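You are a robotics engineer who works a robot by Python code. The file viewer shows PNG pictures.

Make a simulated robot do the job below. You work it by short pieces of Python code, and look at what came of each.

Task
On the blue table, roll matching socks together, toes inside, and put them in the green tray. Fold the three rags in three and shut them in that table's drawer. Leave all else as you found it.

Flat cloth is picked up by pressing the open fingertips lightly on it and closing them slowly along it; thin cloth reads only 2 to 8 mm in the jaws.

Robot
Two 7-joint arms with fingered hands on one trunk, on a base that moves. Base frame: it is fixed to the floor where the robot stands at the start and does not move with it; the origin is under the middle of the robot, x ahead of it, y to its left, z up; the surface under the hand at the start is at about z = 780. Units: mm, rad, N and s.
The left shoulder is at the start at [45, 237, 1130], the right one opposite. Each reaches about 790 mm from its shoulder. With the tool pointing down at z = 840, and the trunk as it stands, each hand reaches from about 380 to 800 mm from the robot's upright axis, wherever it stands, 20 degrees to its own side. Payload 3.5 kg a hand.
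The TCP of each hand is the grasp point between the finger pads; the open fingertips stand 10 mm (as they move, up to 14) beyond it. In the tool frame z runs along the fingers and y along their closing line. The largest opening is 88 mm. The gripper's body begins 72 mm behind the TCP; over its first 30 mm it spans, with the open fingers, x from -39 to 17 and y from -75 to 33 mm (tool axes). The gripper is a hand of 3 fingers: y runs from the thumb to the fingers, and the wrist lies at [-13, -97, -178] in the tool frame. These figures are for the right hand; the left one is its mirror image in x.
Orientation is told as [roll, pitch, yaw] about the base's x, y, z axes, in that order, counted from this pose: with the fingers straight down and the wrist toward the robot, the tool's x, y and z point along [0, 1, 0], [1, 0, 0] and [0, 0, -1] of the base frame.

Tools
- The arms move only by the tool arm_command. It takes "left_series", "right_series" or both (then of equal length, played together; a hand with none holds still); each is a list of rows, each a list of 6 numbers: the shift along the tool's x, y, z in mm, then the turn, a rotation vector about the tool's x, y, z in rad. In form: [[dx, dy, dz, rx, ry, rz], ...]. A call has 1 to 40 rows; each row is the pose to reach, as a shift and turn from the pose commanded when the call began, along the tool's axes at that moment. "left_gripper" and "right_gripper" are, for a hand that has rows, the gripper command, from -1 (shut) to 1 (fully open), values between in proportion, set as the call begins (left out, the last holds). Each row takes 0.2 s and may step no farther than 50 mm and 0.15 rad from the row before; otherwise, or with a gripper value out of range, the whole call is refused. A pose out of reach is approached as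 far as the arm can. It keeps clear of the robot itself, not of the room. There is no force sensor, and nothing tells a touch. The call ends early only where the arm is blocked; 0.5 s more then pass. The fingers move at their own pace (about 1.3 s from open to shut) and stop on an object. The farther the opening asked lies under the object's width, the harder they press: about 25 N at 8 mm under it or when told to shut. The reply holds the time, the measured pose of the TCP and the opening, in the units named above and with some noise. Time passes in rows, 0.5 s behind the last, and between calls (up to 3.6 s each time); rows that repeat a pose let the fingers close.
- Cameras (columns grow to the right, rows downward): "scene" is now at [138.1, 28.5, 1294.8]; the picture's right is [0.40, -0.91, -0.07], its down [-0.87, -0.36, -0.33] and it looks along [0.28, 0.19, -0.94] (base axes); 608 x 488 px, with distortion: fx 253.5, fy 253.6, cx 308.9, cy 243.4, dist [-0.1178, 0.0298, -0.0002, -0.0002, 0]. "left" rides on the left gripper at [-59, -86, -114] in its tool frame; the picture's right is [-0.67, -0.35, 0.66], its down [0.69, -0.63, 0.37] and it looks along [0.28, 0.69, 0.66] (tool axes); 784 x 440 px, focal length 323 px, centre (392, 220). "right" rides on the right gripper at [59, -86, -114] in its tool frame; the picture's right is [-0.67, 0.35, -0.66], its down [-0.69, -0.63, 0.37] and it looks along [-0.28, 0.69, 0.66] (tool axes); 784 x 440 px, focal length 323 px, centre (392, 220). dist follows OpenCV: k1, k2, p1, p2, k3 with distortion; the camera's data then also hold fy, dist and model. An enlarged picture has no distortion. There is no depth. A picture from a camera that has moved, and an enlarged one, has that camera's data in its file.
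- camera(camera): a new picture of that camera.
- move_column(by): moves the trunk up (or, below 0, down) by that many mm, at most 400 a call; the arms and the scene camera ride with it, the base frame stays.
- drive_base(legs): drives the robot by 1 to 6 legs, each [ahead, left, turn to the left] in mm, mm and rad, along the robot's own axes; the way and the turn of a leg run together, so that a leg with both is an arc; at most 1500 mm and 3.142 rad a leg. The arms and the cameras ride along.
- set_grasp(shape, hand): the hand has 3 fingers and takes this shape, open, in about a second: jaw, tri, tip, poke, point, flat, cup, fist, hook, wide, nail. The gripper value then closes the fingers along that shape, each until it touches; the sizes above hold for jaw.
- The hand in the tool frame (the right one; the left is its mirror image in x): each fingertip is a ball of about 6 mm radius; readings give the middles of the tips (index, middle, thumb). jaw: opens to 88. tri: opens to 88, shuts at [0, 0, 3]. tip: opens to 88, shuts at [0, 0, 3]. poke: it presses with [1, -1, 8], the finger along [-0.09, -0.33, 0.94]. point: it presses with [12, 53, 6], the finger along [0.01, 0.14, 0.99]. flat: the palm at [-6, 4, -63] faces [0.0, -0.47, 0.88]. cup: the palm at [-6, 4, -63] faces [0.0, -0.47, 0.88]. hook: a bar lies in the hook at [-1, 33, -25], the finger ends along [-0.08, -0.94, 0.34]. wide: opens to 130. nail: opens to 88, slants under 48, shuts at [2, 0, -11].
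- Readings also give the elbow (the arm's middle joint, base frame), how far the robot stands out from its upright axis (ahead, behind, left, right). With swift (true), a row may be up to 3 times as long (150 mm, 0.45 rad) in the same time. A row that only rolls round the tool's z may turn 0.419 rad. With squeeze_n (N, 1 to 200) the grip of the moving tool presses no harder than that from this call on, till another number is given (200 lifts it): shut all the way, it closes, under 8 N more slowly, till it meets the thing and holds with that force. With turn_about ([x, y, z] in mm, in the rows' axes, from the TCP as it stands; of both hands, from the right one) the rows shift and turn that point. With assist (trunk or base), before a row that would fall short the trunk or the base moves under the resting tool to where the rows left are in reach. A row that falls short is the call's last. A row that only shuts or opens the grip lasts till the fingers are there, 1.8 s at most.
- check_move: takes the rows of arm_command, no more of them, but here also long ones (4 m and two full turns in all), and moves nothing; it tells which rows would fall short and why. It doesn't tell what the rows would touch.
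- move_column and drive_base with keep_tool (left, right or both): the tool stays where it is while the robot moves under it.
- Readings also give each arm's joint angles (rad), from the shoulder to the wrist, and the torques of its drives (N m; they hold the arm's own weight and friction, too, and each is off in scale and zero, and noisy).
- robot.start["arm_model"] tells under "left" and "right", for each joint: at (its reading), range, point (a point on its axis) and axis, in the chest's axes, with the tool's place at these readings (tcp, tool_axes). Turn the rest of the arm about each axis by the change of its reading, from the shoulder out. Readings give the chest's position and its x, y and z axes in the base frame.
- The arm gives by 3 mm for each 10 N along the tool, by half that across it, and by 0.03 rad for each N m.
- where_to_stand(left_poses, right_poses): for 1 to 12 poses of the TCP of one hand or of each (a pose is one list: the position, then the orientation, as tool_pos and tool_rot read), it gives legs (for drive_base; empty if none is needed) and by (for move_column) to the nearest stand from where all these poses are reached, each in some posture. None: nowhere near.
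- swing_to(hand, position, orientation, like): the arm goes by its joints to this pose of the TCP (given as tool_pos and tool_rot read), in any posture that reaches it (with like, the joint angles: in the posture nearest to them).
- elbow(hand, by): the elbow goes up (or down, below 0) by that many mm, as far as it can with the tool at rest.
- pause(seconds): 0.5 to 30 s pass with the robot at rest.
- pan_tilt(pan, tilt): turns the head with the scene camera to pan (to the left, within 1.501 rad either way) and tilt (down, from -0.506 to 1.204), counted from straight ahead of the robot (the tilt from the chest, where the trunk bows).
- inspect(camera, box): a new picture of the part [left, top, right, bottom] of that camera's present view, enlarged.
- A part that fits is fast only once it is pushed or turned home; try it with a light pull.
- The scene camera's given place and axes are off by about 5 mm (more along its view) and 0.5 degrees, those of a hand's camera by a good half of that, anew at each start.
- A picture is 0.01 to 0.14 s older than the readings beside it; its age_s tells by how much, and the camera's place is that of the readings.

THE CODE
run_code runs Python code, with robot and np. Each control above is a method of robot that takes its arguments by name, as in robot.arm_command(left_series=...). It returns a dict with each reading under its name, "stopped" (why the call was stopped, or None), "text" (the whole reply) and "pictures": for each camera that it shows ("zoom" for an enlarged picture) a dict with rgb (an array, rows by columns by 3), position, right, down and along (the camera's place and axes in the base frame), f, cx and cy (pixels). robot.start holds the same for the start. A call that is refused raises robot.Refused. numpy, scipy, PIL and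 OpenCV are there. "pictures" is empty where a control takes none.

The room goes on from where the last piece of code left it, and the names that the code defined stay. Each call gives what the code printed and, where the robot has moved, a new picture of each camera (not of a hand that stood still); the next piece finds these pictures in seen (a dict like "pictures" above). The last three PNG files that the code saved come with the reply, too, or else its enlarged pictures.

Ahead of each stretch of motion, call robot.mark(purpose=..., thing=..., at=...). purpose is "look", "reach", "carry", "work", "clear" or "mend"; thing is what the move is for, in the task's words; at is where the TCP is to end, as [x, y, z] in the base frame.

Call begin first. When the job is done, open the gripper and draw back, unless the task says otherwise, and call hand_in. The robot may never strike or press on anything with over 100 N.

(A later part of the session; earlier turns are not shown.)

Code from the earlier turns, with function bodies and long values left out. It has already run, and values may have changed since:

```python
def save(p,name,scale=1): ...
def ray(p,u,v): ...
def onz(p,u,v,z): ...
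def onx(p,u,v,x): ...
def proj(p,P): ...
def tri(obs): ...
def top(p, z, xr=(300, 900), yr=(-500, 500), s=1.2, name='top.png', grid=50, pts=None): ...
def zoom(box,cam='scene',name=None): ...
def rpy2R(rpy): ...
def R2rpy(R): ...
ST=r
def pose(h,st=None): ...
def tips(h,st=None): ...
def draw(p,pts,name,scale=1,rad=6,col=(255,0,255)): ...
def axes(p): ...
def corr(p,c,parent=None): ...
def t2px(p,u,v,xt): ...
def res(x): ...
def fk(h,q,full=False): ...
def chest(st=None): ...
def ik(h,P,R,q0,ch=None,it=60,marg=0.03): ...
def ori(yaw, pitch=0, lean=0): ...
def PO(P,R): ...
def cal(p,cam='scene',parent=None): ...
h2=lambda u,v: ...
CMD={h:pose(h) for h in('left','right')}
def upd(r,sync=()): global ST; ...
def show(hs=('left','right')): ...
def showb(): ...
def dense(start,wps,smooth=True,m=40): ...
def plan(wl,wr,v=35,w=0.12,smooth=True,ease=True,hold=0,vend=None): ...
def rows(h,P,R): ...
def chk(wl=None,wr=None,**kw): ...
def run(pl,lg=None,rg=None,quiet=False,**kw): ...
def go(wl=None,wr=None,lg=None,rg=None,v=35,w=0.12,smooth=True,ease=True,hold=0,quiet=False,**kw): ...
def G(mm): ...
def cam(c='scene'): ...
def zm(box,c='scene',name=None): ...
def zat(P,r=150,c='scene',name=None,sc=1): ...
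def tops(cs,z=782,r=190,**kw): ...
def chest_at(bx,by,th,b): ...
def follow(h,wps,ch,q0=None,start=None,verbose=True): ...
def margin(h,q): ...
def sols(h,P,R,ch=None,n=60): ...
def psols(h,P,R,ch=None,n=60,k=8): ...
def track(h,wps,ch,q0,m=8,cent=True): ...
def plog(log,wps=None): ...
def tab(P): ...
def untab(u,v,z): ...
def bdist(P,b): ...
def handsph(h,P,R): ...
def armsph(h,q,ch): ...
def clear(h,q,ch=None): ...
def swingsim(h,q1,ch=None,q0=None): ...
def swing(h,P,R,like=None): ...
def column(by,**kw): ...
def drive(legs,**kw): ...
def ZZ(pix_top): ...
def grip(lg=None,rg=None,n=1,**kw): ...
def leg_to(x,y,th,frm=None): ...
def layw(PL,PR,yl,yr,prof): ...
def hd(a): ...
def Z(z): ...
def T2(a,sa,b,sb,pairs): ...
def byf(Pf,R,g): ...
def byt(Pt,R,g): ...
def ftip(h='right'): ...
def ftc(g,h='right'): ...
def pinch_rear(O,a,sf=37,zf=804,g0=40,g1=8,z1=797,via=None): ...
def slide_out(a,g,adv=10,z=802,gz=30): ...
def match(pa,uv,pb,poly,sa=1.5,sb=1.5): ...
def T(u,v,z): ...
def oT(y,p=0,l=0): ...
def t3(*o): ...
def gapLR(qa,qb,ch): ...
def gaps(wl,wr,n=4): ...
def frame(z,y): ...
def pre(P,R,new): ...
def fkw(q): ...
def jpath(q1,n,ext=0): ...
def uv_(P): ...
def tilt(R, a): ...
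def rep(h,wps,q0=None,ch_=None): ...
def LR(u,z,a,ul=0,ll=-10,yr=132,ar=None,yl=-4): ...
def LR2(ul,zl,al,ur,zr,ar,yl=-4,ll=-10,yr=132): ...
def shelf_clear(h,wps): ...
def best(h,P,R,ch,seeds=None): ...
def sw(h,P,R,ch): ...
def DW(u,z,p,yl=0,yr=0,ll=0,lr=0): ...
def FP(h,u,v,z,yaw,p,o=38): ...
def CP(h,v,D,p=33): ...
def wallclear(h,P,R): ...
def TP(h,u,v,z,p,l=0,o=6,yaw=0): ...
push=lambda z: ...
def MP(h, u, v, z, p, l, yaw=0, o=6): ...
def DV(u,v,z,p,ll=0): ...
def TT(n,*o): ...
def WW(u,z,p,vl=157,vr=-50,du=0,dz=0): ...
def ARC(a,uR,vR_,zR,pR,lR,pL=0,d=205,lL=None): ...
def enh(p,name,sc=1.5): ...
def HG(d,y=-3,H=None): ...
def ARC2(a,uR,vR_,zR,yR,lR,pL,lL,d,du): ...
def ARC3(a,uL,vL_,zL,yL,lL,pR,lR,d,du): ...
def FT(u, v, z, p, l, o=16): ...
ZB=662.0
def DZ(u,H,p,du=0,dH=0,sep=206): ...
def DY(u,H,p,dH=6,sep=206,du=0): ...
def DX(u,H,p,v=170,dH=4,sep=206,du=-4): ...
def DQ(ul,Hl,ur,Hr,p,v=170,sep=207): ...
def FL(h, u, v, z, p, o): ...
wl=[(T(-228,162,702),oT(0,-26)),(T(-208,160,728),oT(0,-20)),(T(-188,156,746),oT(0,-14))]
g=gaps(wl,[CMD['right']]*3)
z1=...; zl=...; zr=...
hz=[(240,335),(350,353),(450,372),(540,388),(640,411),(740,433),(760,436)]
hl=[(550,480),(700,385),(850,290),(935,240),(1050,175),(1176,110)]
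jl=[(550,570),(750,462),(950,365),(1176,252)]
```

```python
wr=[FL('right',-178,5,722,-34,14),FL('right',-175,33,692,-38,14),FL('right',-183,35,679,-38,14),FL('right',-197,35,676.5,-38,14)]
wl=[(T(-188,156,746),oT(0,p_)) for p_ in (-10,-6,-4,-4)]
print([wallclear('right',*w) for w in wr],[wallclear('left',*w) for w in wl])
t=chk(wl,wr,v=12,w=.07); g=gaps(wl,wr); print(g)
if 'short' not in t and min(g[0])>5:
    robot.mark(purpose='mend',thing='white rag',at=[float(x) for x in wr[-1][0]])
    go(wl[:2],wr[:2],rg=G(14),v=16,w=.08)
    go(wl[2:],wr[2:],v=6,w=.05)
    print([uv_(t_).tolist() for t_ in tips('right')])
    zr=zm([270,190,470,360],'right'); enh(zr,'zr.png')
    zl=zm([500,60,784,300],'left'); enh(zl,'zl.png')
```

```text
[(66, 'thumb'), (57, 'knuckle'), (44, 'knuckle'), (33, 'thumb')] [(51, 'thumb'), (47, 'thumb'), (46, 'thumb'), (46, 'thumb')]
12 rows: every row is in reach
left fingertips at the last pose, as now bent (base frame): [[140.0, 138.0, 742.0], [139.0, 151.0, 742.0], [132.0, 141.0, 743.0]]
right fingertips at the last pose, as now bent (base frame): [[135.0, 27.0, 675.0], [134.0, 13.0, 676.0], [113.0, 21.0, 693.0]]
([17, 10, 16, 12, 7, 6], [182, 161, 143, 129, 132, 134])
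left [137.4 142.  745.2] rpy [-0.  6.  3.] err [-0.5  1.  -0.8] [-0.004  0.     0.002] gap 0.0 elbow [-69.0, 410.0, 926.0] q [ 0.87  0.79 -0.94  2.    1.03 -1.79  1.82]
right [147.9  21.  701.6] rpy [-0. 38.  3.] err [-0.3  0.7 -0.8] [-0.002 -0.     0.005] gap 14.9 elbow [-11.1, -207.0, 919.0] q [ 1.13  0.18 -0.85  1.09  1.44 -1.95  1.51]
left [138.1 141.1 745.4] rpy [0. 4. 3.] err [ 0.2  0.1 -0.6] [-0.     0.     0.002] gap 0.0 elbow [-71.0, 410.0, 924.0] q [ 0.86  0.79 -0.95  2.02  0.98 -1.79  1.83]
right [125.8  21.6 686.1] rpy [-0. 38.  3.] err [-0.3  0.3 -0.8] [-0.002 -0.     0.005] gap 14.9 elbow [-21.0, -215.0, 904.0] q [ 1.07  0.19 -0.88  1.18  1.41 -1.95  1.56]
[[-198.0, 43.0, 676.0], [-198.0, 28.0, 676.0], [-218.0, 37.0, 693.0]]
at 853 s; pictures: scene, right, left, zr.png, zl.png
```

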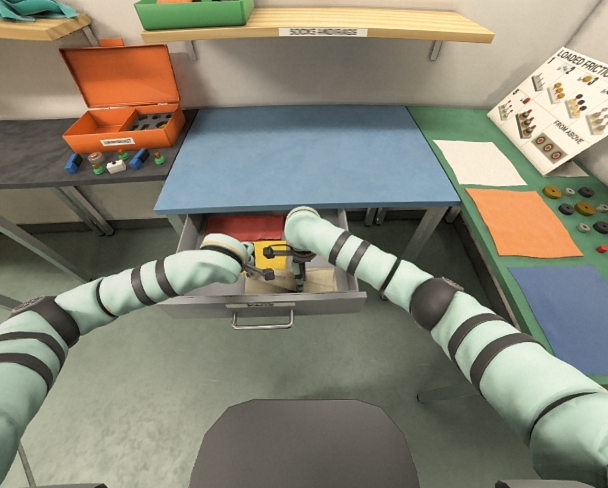

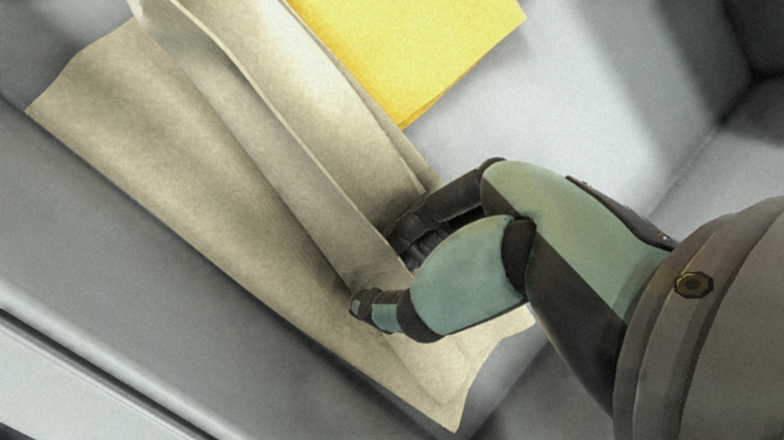

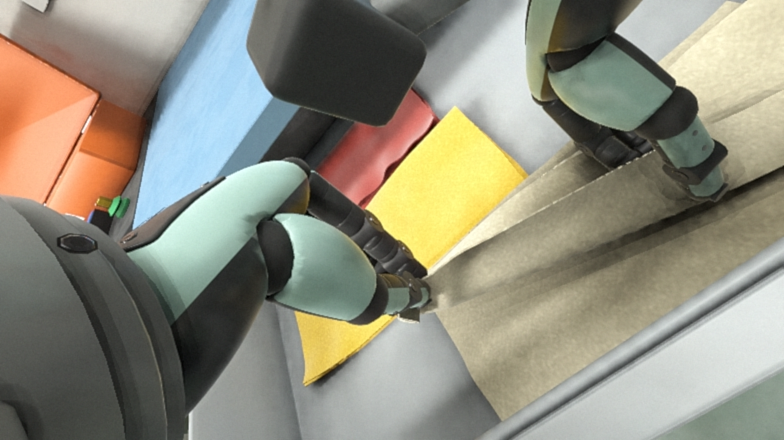

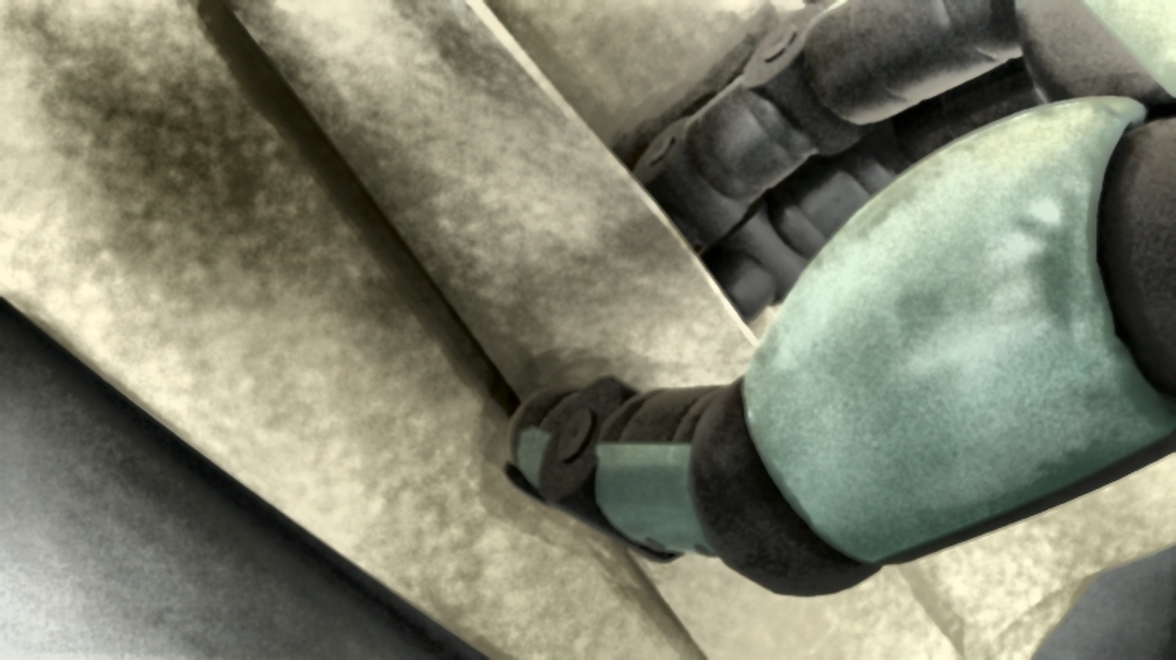

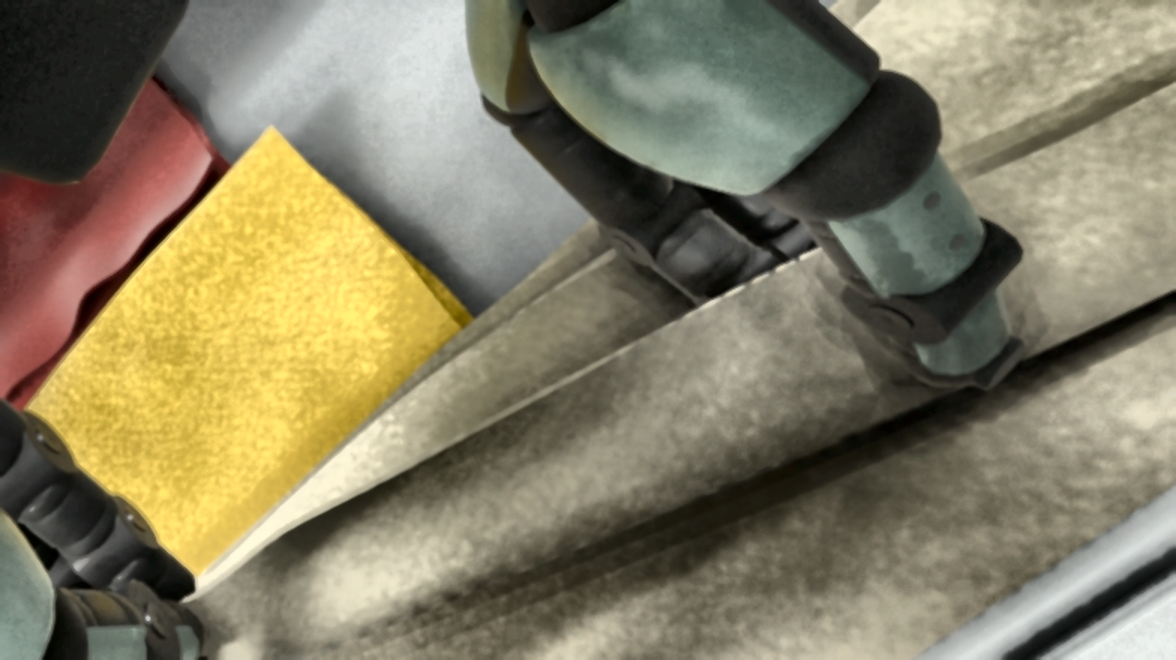

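```python
pr=cam('right')
print([uv_(onz(pr,u,v,671)).tolist() for u,v in [(470,378),(447,405),(400,352),(457,432)]])
wr=[FL('right',-204,30,678.5,-36,7),FL('right',-211,0,679,-34,7),FL('right',-214,-27,679,-32,7)]
print([wallclear('right',*w) for w in wr])
robot.mark(purpose='mend',thing='white rag',at=[float(x) for x in wr[-1][0]])
go(None,wr,rg=G(7),v=6,w=.04)
print([uv_(t_).tolist() for t_ in tips('right')])
zr=zm([270,190,490,380],'right'); enh(zr,'zr.png')
zl=zm([600,0,784,170],'left'); enh(zl,'zl.png')
z1=zat([150,50,690],140,'scene'); enh(z1,'z1.png')
```

```text
[[-210.0, -53.0, 671.0], [-231.0, -53.0, 671.0], [-225.0, -6.0, 671.0], [-239.0, -71.0, 671.0]]
[(26, 'thumb'), (17, 'thumb'), (11, 'thumb')]
right [113.4 -41.8 685.8] rpy [ 0. 32.  3.] err [-0.6 -0.4 -0.8] [ 0.002 -0.     0.003] gap 7.6 elbow [-43.0, -289.0, 887.0] q [ 0.93  0.4  -0.87  1.52  1.36 -1.96  1.61]
[[-214.0, -21.0, 677.0], [-215.0, -34.0, 679.0], [-231.0, -25.0, 690.0]]
at 855 s; pictures: scene, right, zr.png, zl.png, z1.png
```

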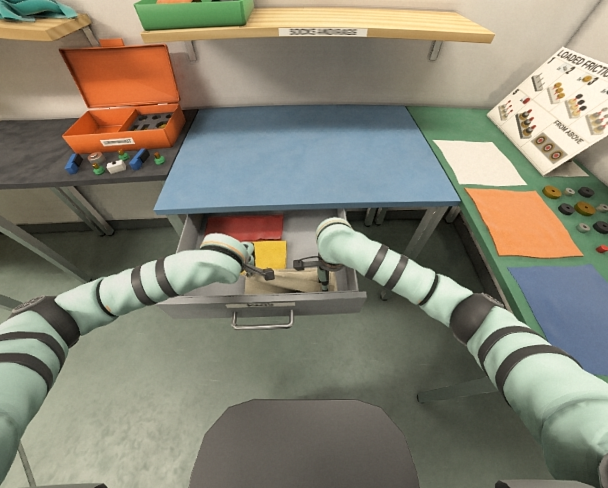

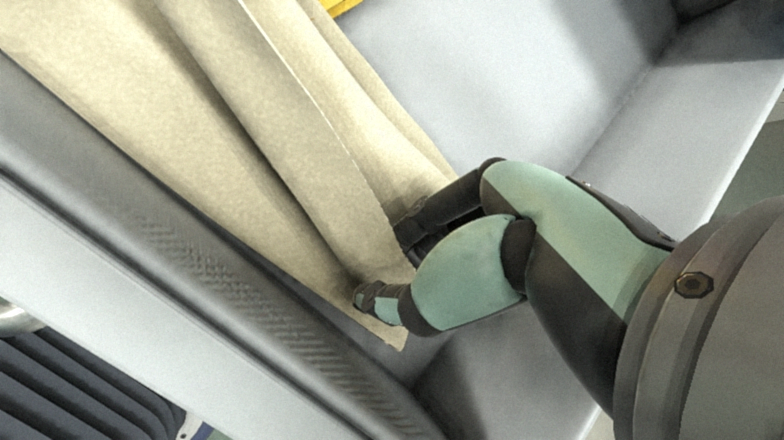

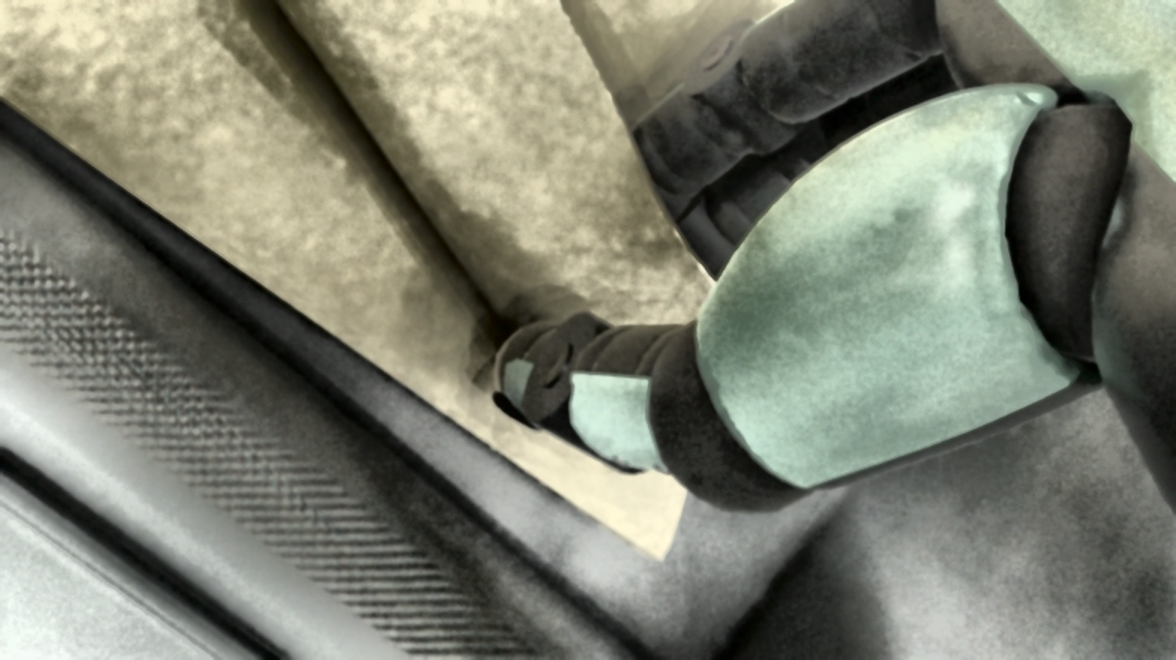

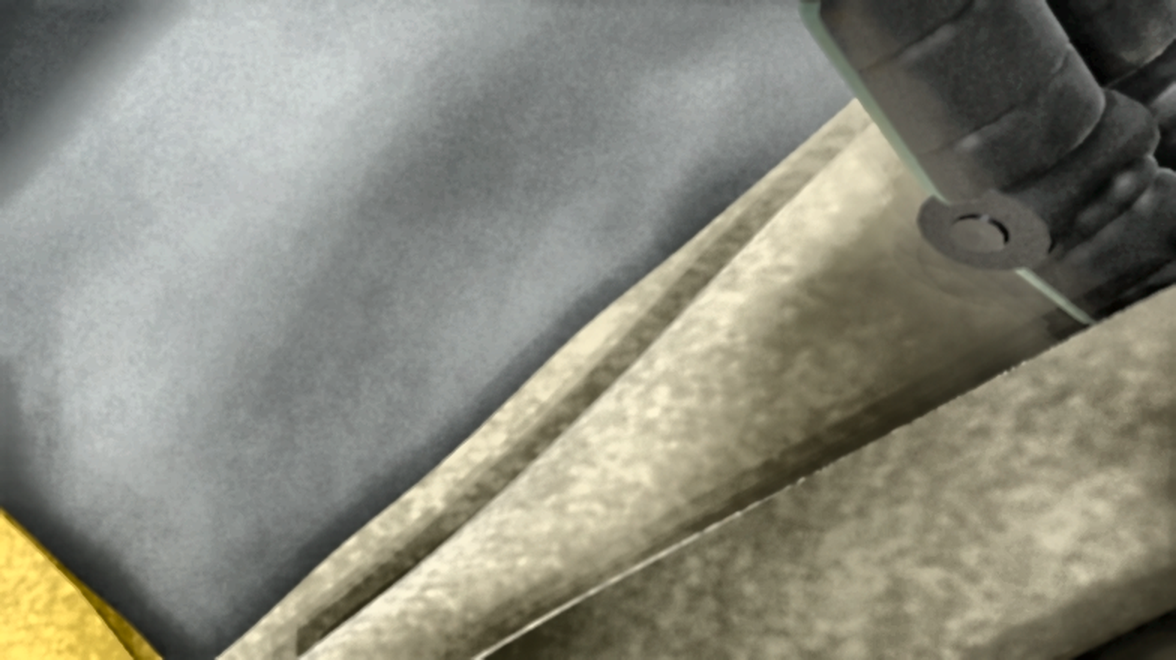

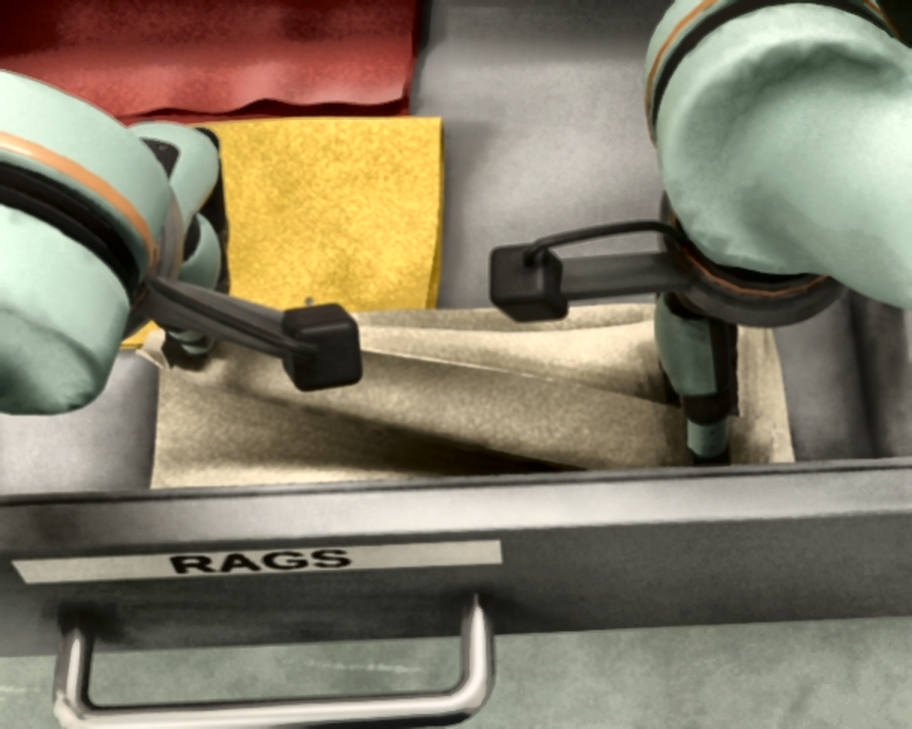

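```python
P,R=CMD['right']
robot.mark(purpose='mend',thing='white rag',at=[float(x) for x in P-8*R[:,2]])
go(None,[(P-8*R[:,2]+[0,0,1],R)],v=4,ease=False)
grip(rg=-1,squeeze_n=7)
print(ST['right_fingertips'],uv_(CMD['right'][0]),np.linalg.norm(CMD['right'][0]-CMD['left'][0]))
wl=[(T(-183,159,750),oT(0,-6)),(T(-168,162,757),oT(0,-6)),(T(-148,164,760),oT(0,-4))]
wr=[(T(-200,-29,716),oT(0,-24)),(T(-174,-31,744),oT(0,-14)),(T(-144,-31,752),oT(0,-5))]
t=chk(wl,wr,v=11,w=.07); g=gaps(wl,wr); print(g)
if 'short' not in t and min(g[0])>5:
    robot.mark(purpose='mend',thing='white rag',at=[float(x) for x in wr[-1][0]])
    go(wl,wr,v=11,w=.07)
    pl=cam('left'); pr=cam('right')
    z1=zat([160,50,700],150,'scene'); enh(z1,'z1.png')
    top([pl],667,xr=(60,260),yr=(-130,220),s=3.0,grid=20,name='t1.png'); top([pr],667,xr=(60,260),yr=(-130,220),s=3.0,grid=20,name='t2.png')
    print(ST['left_fingertips'],ST['right_fingertips'])
```

```text
right [117.3 -40.8 693.4] rpy [ 0. 32.  3.] err [-0.9  0.4 -1. ] [ 0.002 -0.     0.003] gap 7.6 elbow [-40.0, -288.0, 891.0] q [ 0.94  0.4  -0.87  1.52  1.38 -1.98  1.62]
right [117.1 -40.8 693.2] rpy [ 0. 32.  3.] err [-1.1  0.4 -1.2] [ 0.002 -0.     0.003] gap 0.0 elbow [-40.0, -288.0, 890.0] q [ 0.94  0.4  -0.87  1.52  1.38 -1.97  1.62]
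dt 0.9
[[5.3, 3.6, 4.2], [-10.0, 2.3, 4.2], [-0.6, -9.2, 3.7]] [-216.  -25.  694.] 190.3265282281803
10 rows: every row is in reach
left fingertips at the last pose, as now bent (base frame): [[179.0, 147.0, 756.0], [179.0, 161.0, 756.0], [171.0, 151.0, 757.0]]
right fingertips at the last pose, as now bent (base frame): [[193.0, -39.0, 747.0], [193.0, -54.0, 747.0], [181.0, -45.0, 748.0]]
([25, 24, 24, 25, 26], [191, 192, 193, 195, 195])
left [177.8 151.1 759.8] rpy [-0.  4.  3.] err [ 0.4  0.3 -0.2] [-0.002  0.003  0.   ] gap 0.0 elbow [-57.0, 407.0, 938.0] q [ 0.92  0.79 -0.9   1.9   1.03 -1.71  1.71]
right [190.6 -43.7 751.5] rpy [-0.  5.  3.] err [-0.   0.  -0.5] [-0.004 -0.001  0.002] gap 0.0 elbow [-34.0, -308.0, 904.0] q [ 0.97  0.48 -0.87  1.7   0.96 -1.79  1.62]
[[-4.8, 1.3, 3.1], [8.9, 1.9, 3.3], [0.5, -6.7, 3.0]] [[6.8, 1.8, 3.5], [-9.0, 1.1, 4.0], [-1.0, -6.5, 3.9]]
at 860 s; pictures: scene, right, left, z1.png, t1.png, t2.png
```

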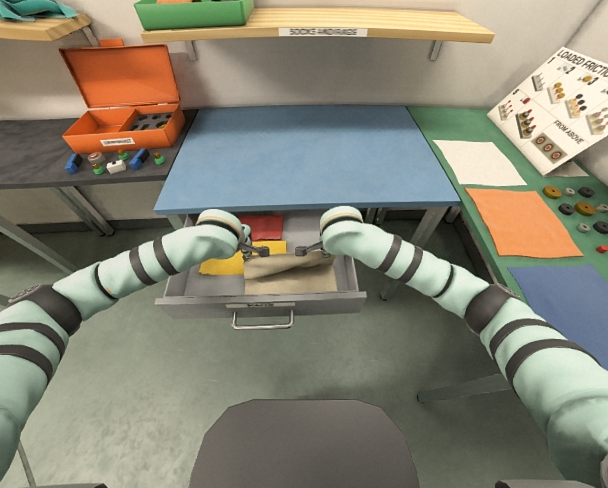

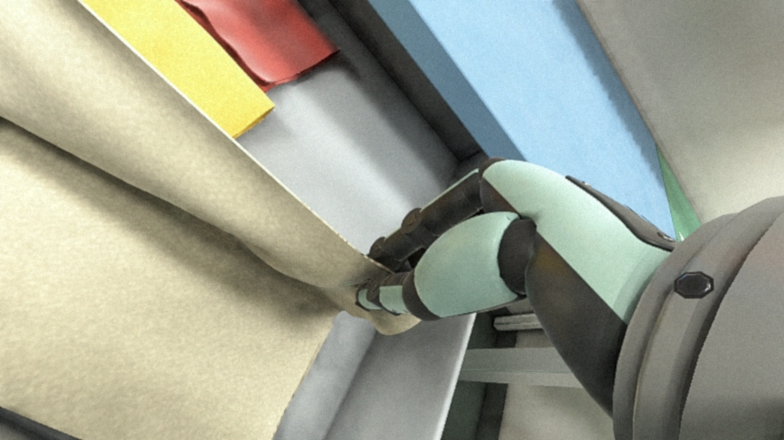

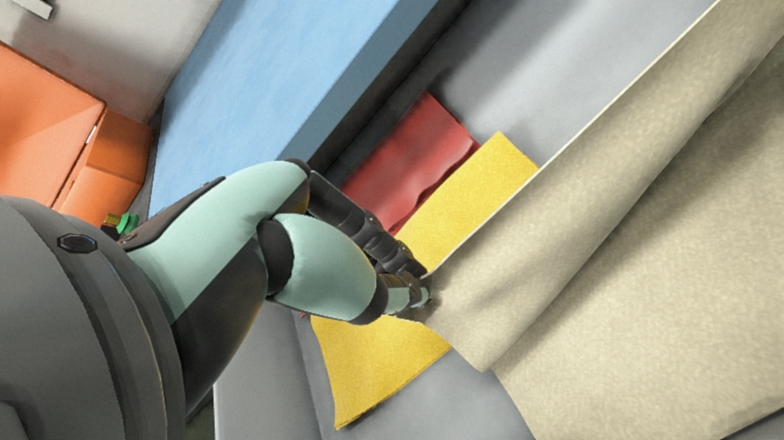

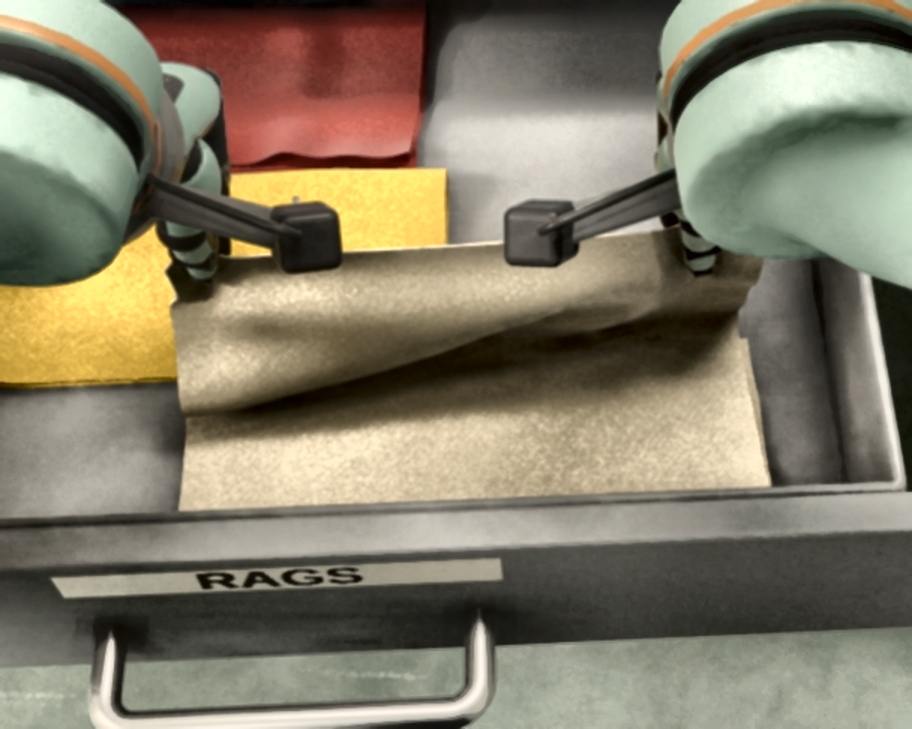

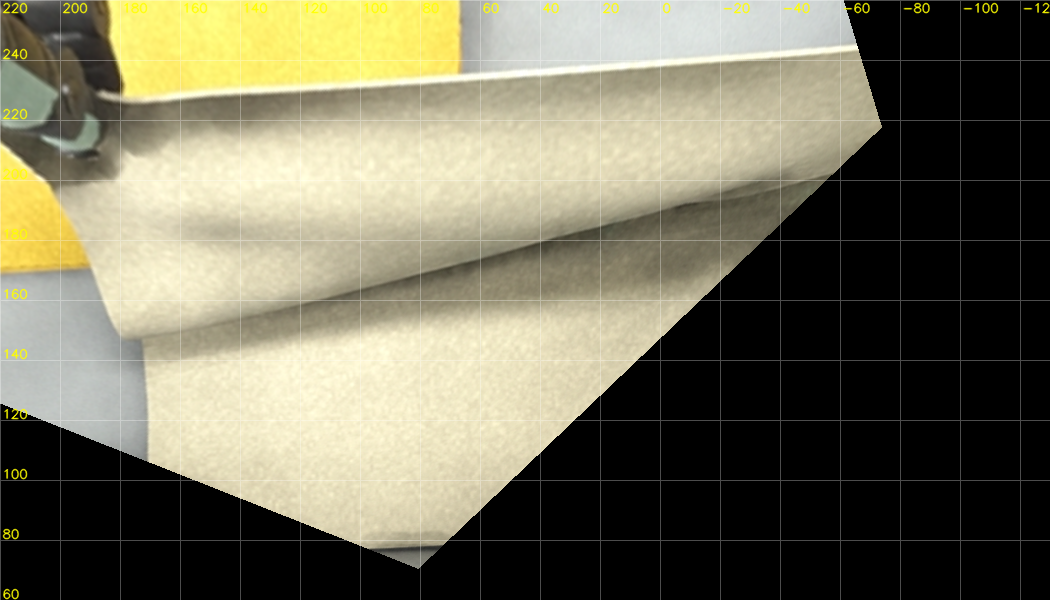

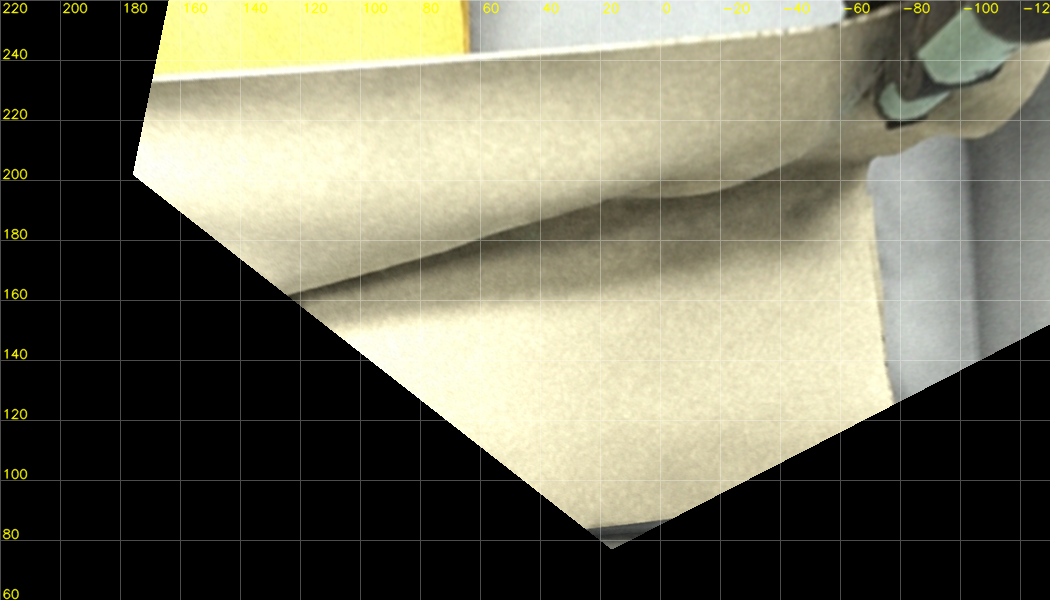

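```python
def DR(ul,Hl,ur,Hr,p,vl=163,vr=-33): return (T(ul,vl,ZB+Hl+3),oT(0,p)),(T(ur,vr,ZB+Hr+3),oT(0,p))
S_=[DR(-122,91,-124,83,-3),DR(-104,80,-110,76,-3),DR(-108,64,-111,68,-2),DR(-130,66,-128,70,0),DR(-155,63,-149,67,2),DR(-180,51,-174,54,2),DR(-193,36,-186,38,1)]
wl=[s[0] for s in S_]; wr=[s[1] for s in S_]
c_=[wallclear('left',*w) for w in wl]+[wallclear('right',*w) for w in wr]; print(c_)
t=chk(wl,wr,v=10,w=.05); g=gaps(wl,wr); print(g)
if 'short' not in t and min(g[0])>5 and min(c_)[0]>4:
    robot.mark(purpose='work',thing='white rag',at=[float(x) for x in wl[-1][0]])
    go(wl,wr,v=10,w=.05)
    pl=cam('left'); pr=cam('right')
    z1=zat([160,50,680],150,'scene'); enh(z1,'z1.png')
    top([pl],668,xr=(60,260),yr=(-130,220),s=3.0,grid=20,name='t1.png'); top([pr],668,xr=(60,260),yr=(-130,220),s=3.0,grid=20,name='t2.png')
    print(ST['left_fingertips'],ST['right_fingertips'])
```

```text
[(76, 'knuckle'), (56, 'knuckle'), (59, 'knuckle'), (69, 'body'), (47, 'thumb'), (19, 'thumb'), (6, 'thumb'), (62, 'knuckle'), (57, 'knuckle'), (52, 'knuckle'), (54, 'knuckle'), (54, 'knuckle'), (26, 'thumb'), (13, 'thumb')]
18 rows: every row is in reach
left fingertips at the last pose, as now bent (base frame): [[135.0, 144.0, 697.0], [134.0, 157.0, 697.0], [126.0, 148.0, 697.0]]
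right fingertips at the last pose, as now bent (base frame): [[150.0, -41.0, 698.0], [150.0, -57.0, 698.0], [141.0, -49.0, 698.0]]
([26, 27, 26, 26, 26, 26, 26], [196, 196, 196, 196, 196, 196, 196])
left [132.7 147.5 700.3] rpy [ 0. -1.  3.] err [ 0.2 -0.2 -0.7] [-0.  0. -0.] gap 0.0 elbow [-100.0, 411.0, 897.0] q [ 0.74  0.76 -0.98  1.98  0.69 -1.63  1.78]
right [148.3 -48.  701.9] rpy [ 0. -1.  3.] err [-0.5 -0.3 -1.1] [ 0.002 -0.005  0.002] gap 0.0 elbow [-76.0, -327.0, 870.0] q [ 0.8   0.5  -0.97  1.82  0.66 -1.68  1.69]
[[-4.8, 1.3, 3.1], [8.9, 1.9, 3.3], [0.5, -6.7, 3.0]] [[6.8, 1.8, 3.5], [-9.0, 1.1, 4.0], [-1.0, -6.5, 3.9]]
at 864 s; pictures: scene, right, left, z1.png, t1.png, t2.png
```

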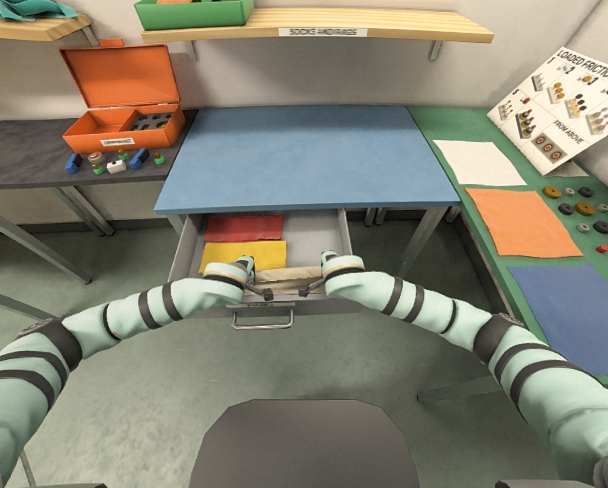

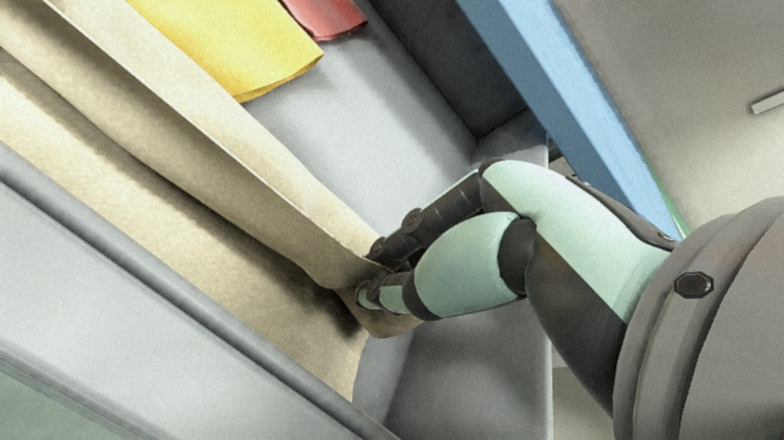

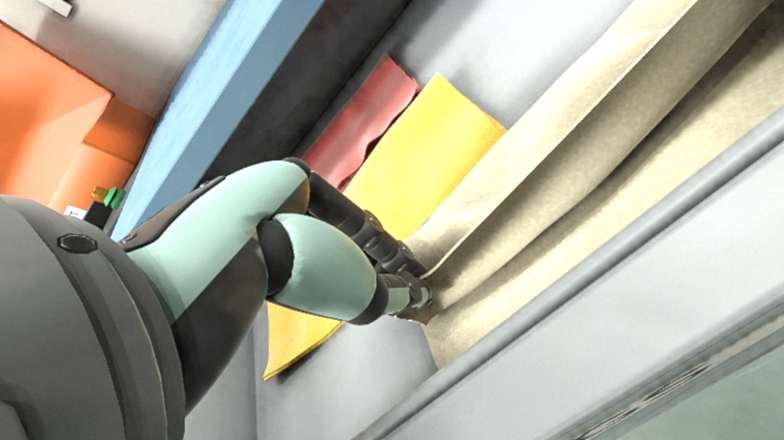

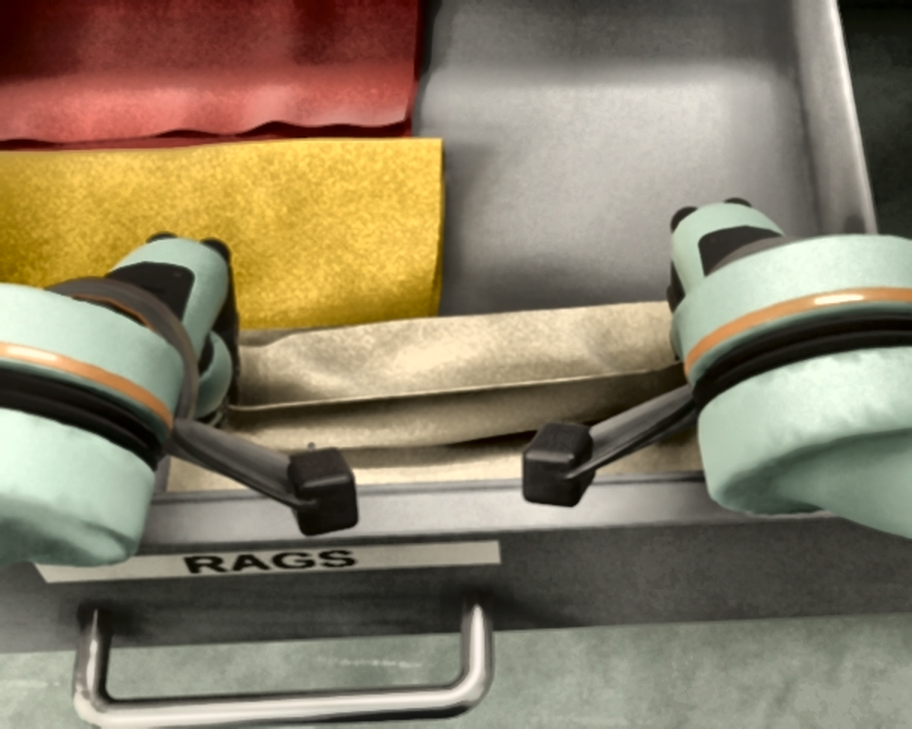

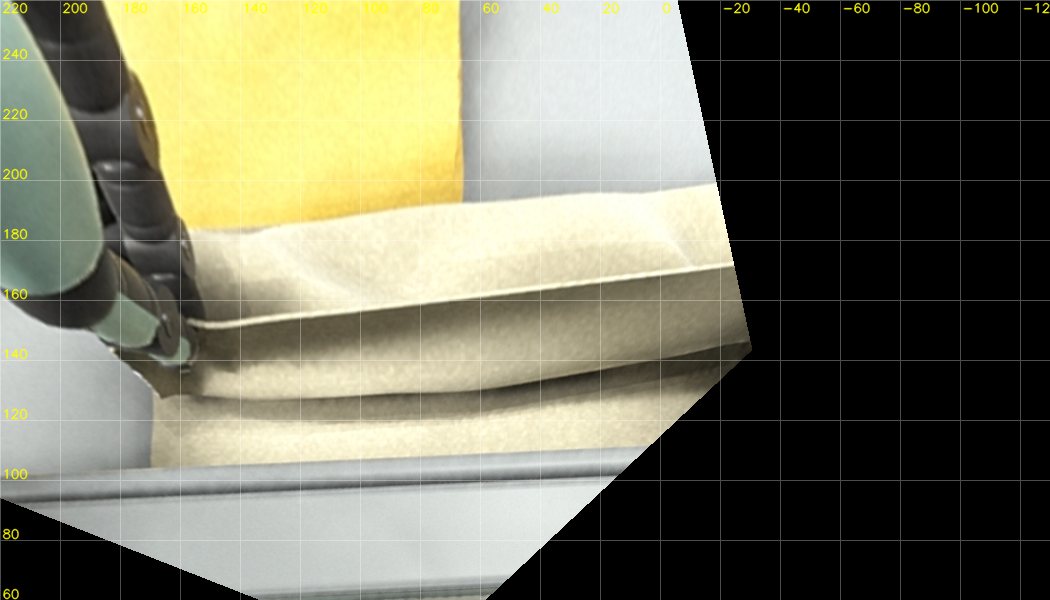

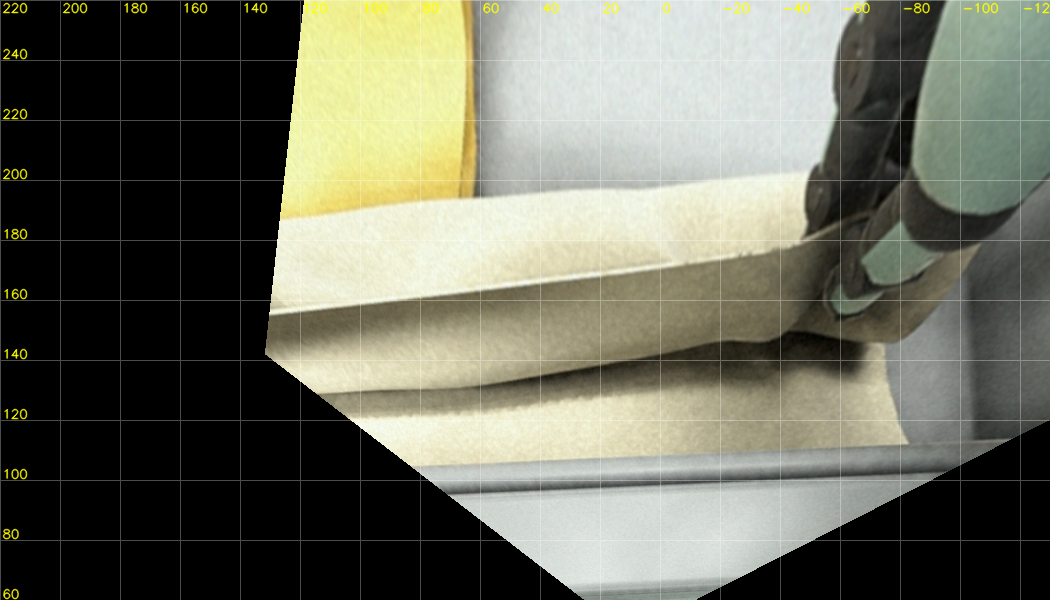

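```python
print(ST.keys() if hasattr(ST,'keys') else ST)
p=cam('scene'); 
top([p],668,xr=(60,260),yr=(-130,220),s=3,grid=20,name='a.png')
```

```text
dict_keys(['stopped', 'text', 'time', 'left_tool_pos', 'left_tool_rot', 'left_finger_gap', 'left_shape', 'left_fingertips', 'left_joint angles', 'left_joint torques', 'left_elbow', 'right_tool_pos', 'right_tool_rot', 'right_finger_gap', 'right_shape', 'right_fingertips', 'right_joint angles', 'right_joint torques', 'right_elbow', "left joints allow a turn about the tool's z of", "right joints allow a turn about the tool's z of", 'trunk travel left (down, up)', 'robot x, y, heading', 'stands out', 'chest position', 'chest axes', 'head pan, tilt', 'pictures'])
at 864 s; pictures: a.png
```

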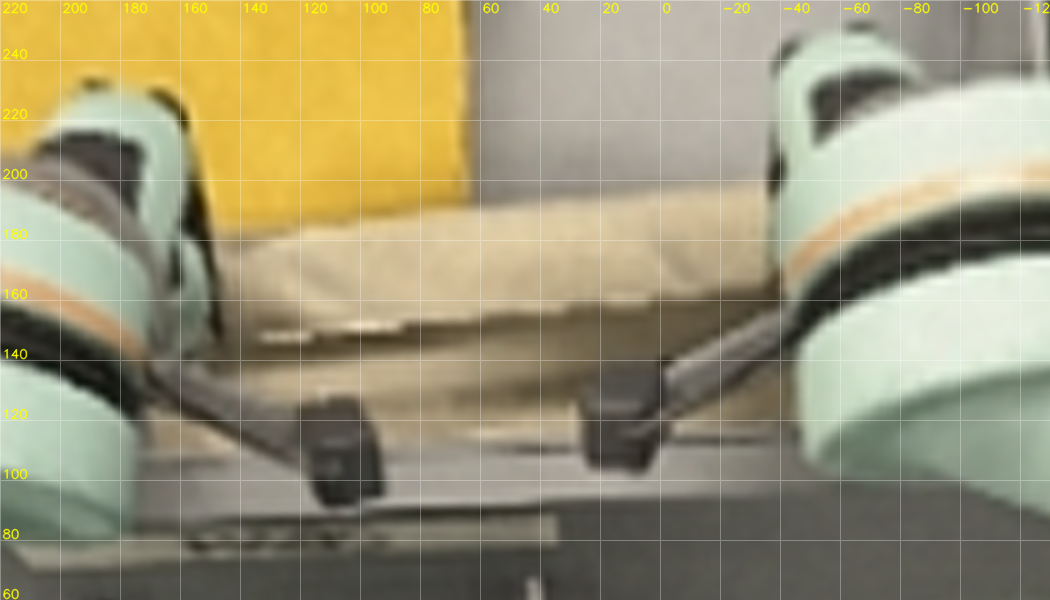

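```python
pl=cam('left'); pr=cam('right'); ps=cam('scene')
save(pl,'a.png',1.5); save(pr,'b.png',1.5); save(ps,'c.png',2)
print(uv_(pose('left')[0]),uv_(pose('right')[0]),ST['left_finger_gap'],ST['right_finger_gap'])
```

```text
[-193.  163.  700.] [-186.  -33.  702.] 0.0 0.0
at 864 s; pictures: a.png, b.png, c.png
```

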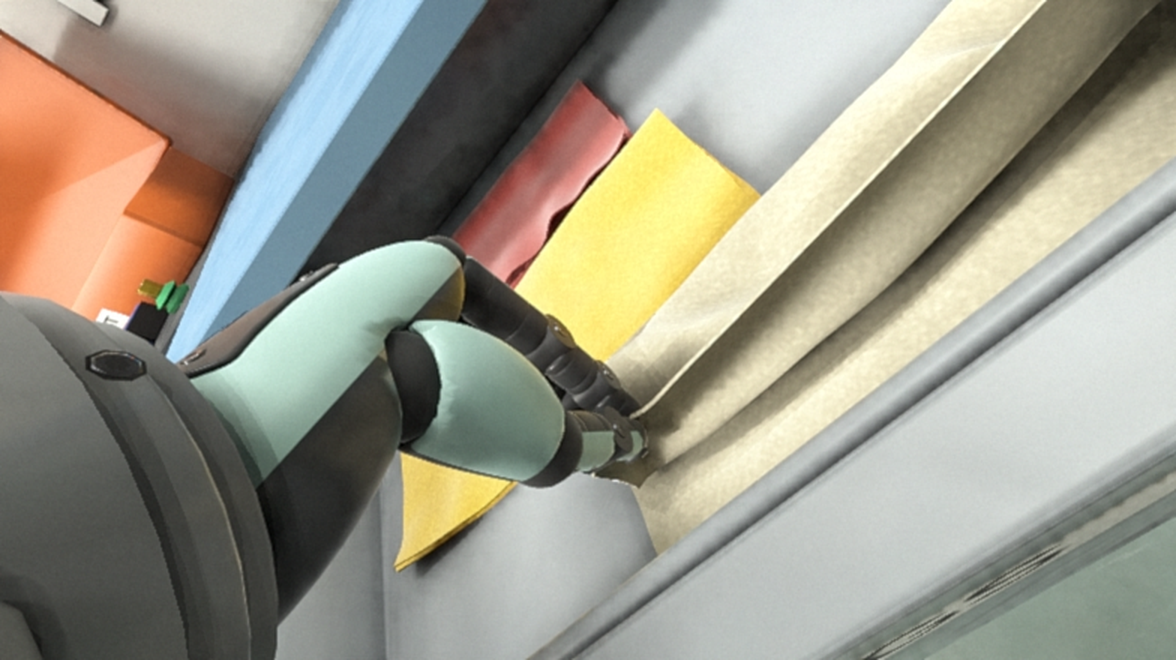

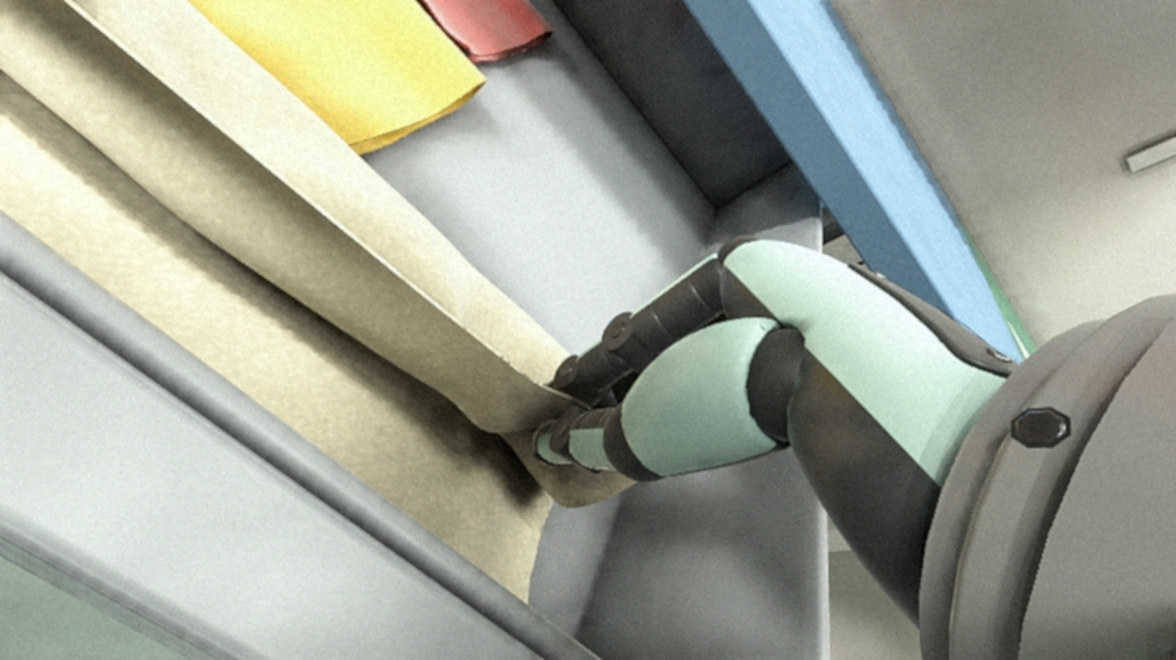

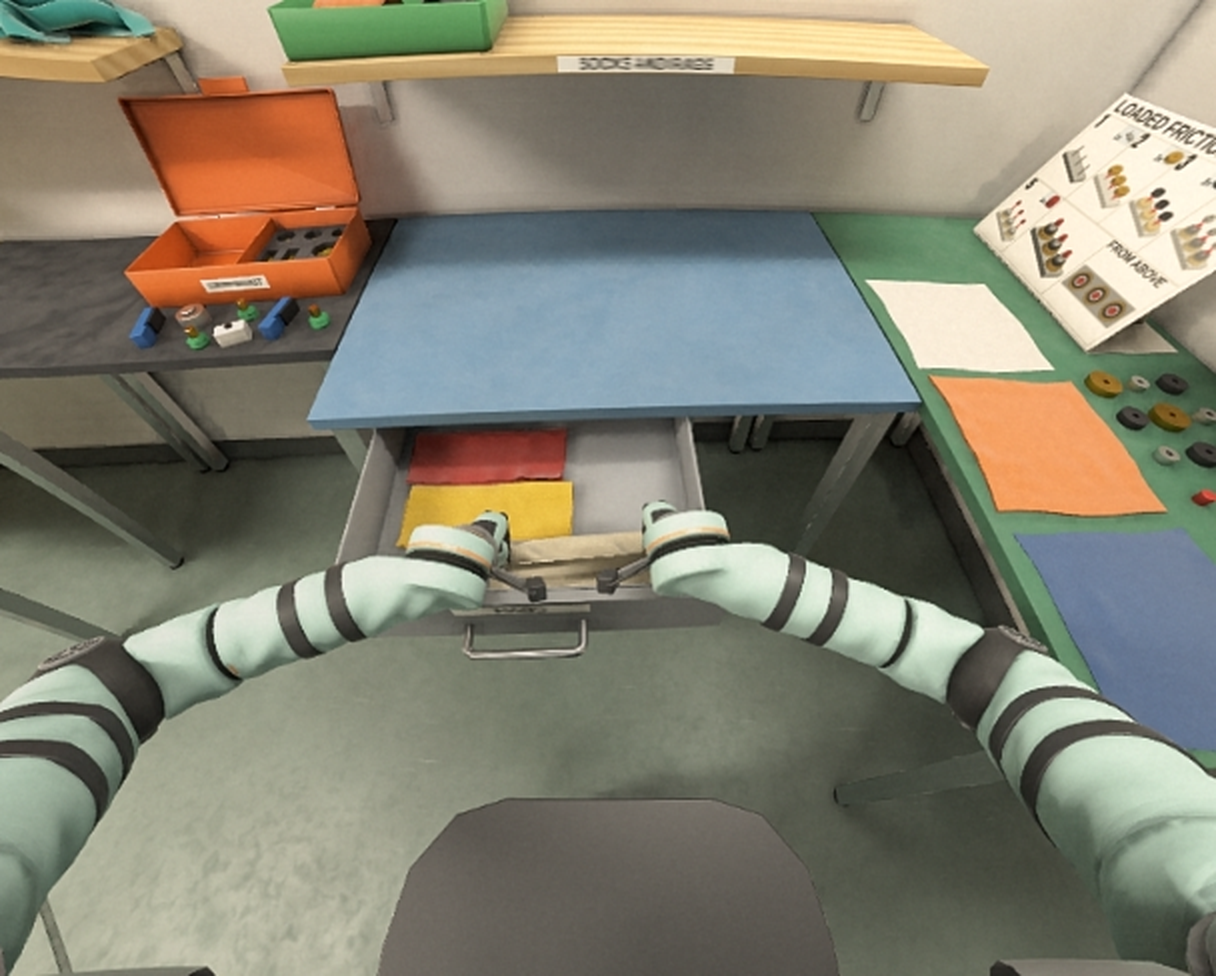

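```python
for a in [(-193,36,-186,38,1),(-203,33,-196,35,-2),(-210,30,-203,32,-5),(-215,26,-208,28,-8),(-220,22,-213,24,-12),(-226,17,-219,18,-18)]:
    l,r=DR(*a); print(a,wallclear('left',*l),wallclear('right',*r),gaps([l],[r]) if 0 else '')
```

```text
(-193, 36, -186, 38, 1) (6, 'thumb') (13, 'thumb') 
(-203, 33, -196, 35, -2) (0, 'thumb') (6, 'thumb') 
(-210, 30, -203, 32, -5) (0, 'thumb') (1, 'thumb') 
(-215, 26, -208, 28, -8) (0, 'thumb') (0, 'thumb') 
(-220, 22, -213, 24, -12) (0, 'thumb') (0, 'thumb') 
(-226, 17, -219, 18, -18) (0, 'thumb') (0, 'thumb') 
at 864 s; pictures: none, as the robot has not moved
```

```python
robot.mark(purpose='work',thing='white rag',at=T(-208,163,696).tolist())
l,r=DR(-208,31,-202,33,-4)
t=chk([l],[r],v=8)
if 'short' not in t:
    go([l],[r],v=8)
    pl=cam('left'); pr=cam('right'); ps=zat(T(-190,65,668),130)
    save(pl,'a.png',1.5); save(pr,'b.png',1.5); top([ps],668,xr=(60,260),yr=(-130,220),s=3,grid=20,name='c.png')
```

```text
4 rows: every row is in reach
left fingertips at the last pose, as now bent (base frame): [[119.0, 144.0, 692.0], [119.0, 157.0, 692.0], [111.0, 147.0, 692.0]]
right fingertips at the last pose, as now bent (base frame): [[134.0, -41.0, 693.0], [133.0, -58.0, 693.0], [125.0, -50.0, 694.0]]
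left [117.2 147.4 695.2] rpy [0. 4. 3.] err [-0.4  0.4 -0.8] [-0.     0.002 -0.   ] gap 0.0 elbow [-100.0, 411.0, 896.0] q [ 0.73  0.76 -0.97  1.98  0.8  -1.68  1.77]
right [132.4 -48.  697.1] rpy [0. 4. 3.] err [-0.4  0.5 -0.9] [ 0.    -0.004 -0.   ] gap 0.0 elbow [-78.0, -324.0, 867.0] q [ 0.79  0.49 -0.95  1.82  0.76 -1.75  1.68]
at 865 s; pictures: scene, right, left, a.png, b.png, c.png
```

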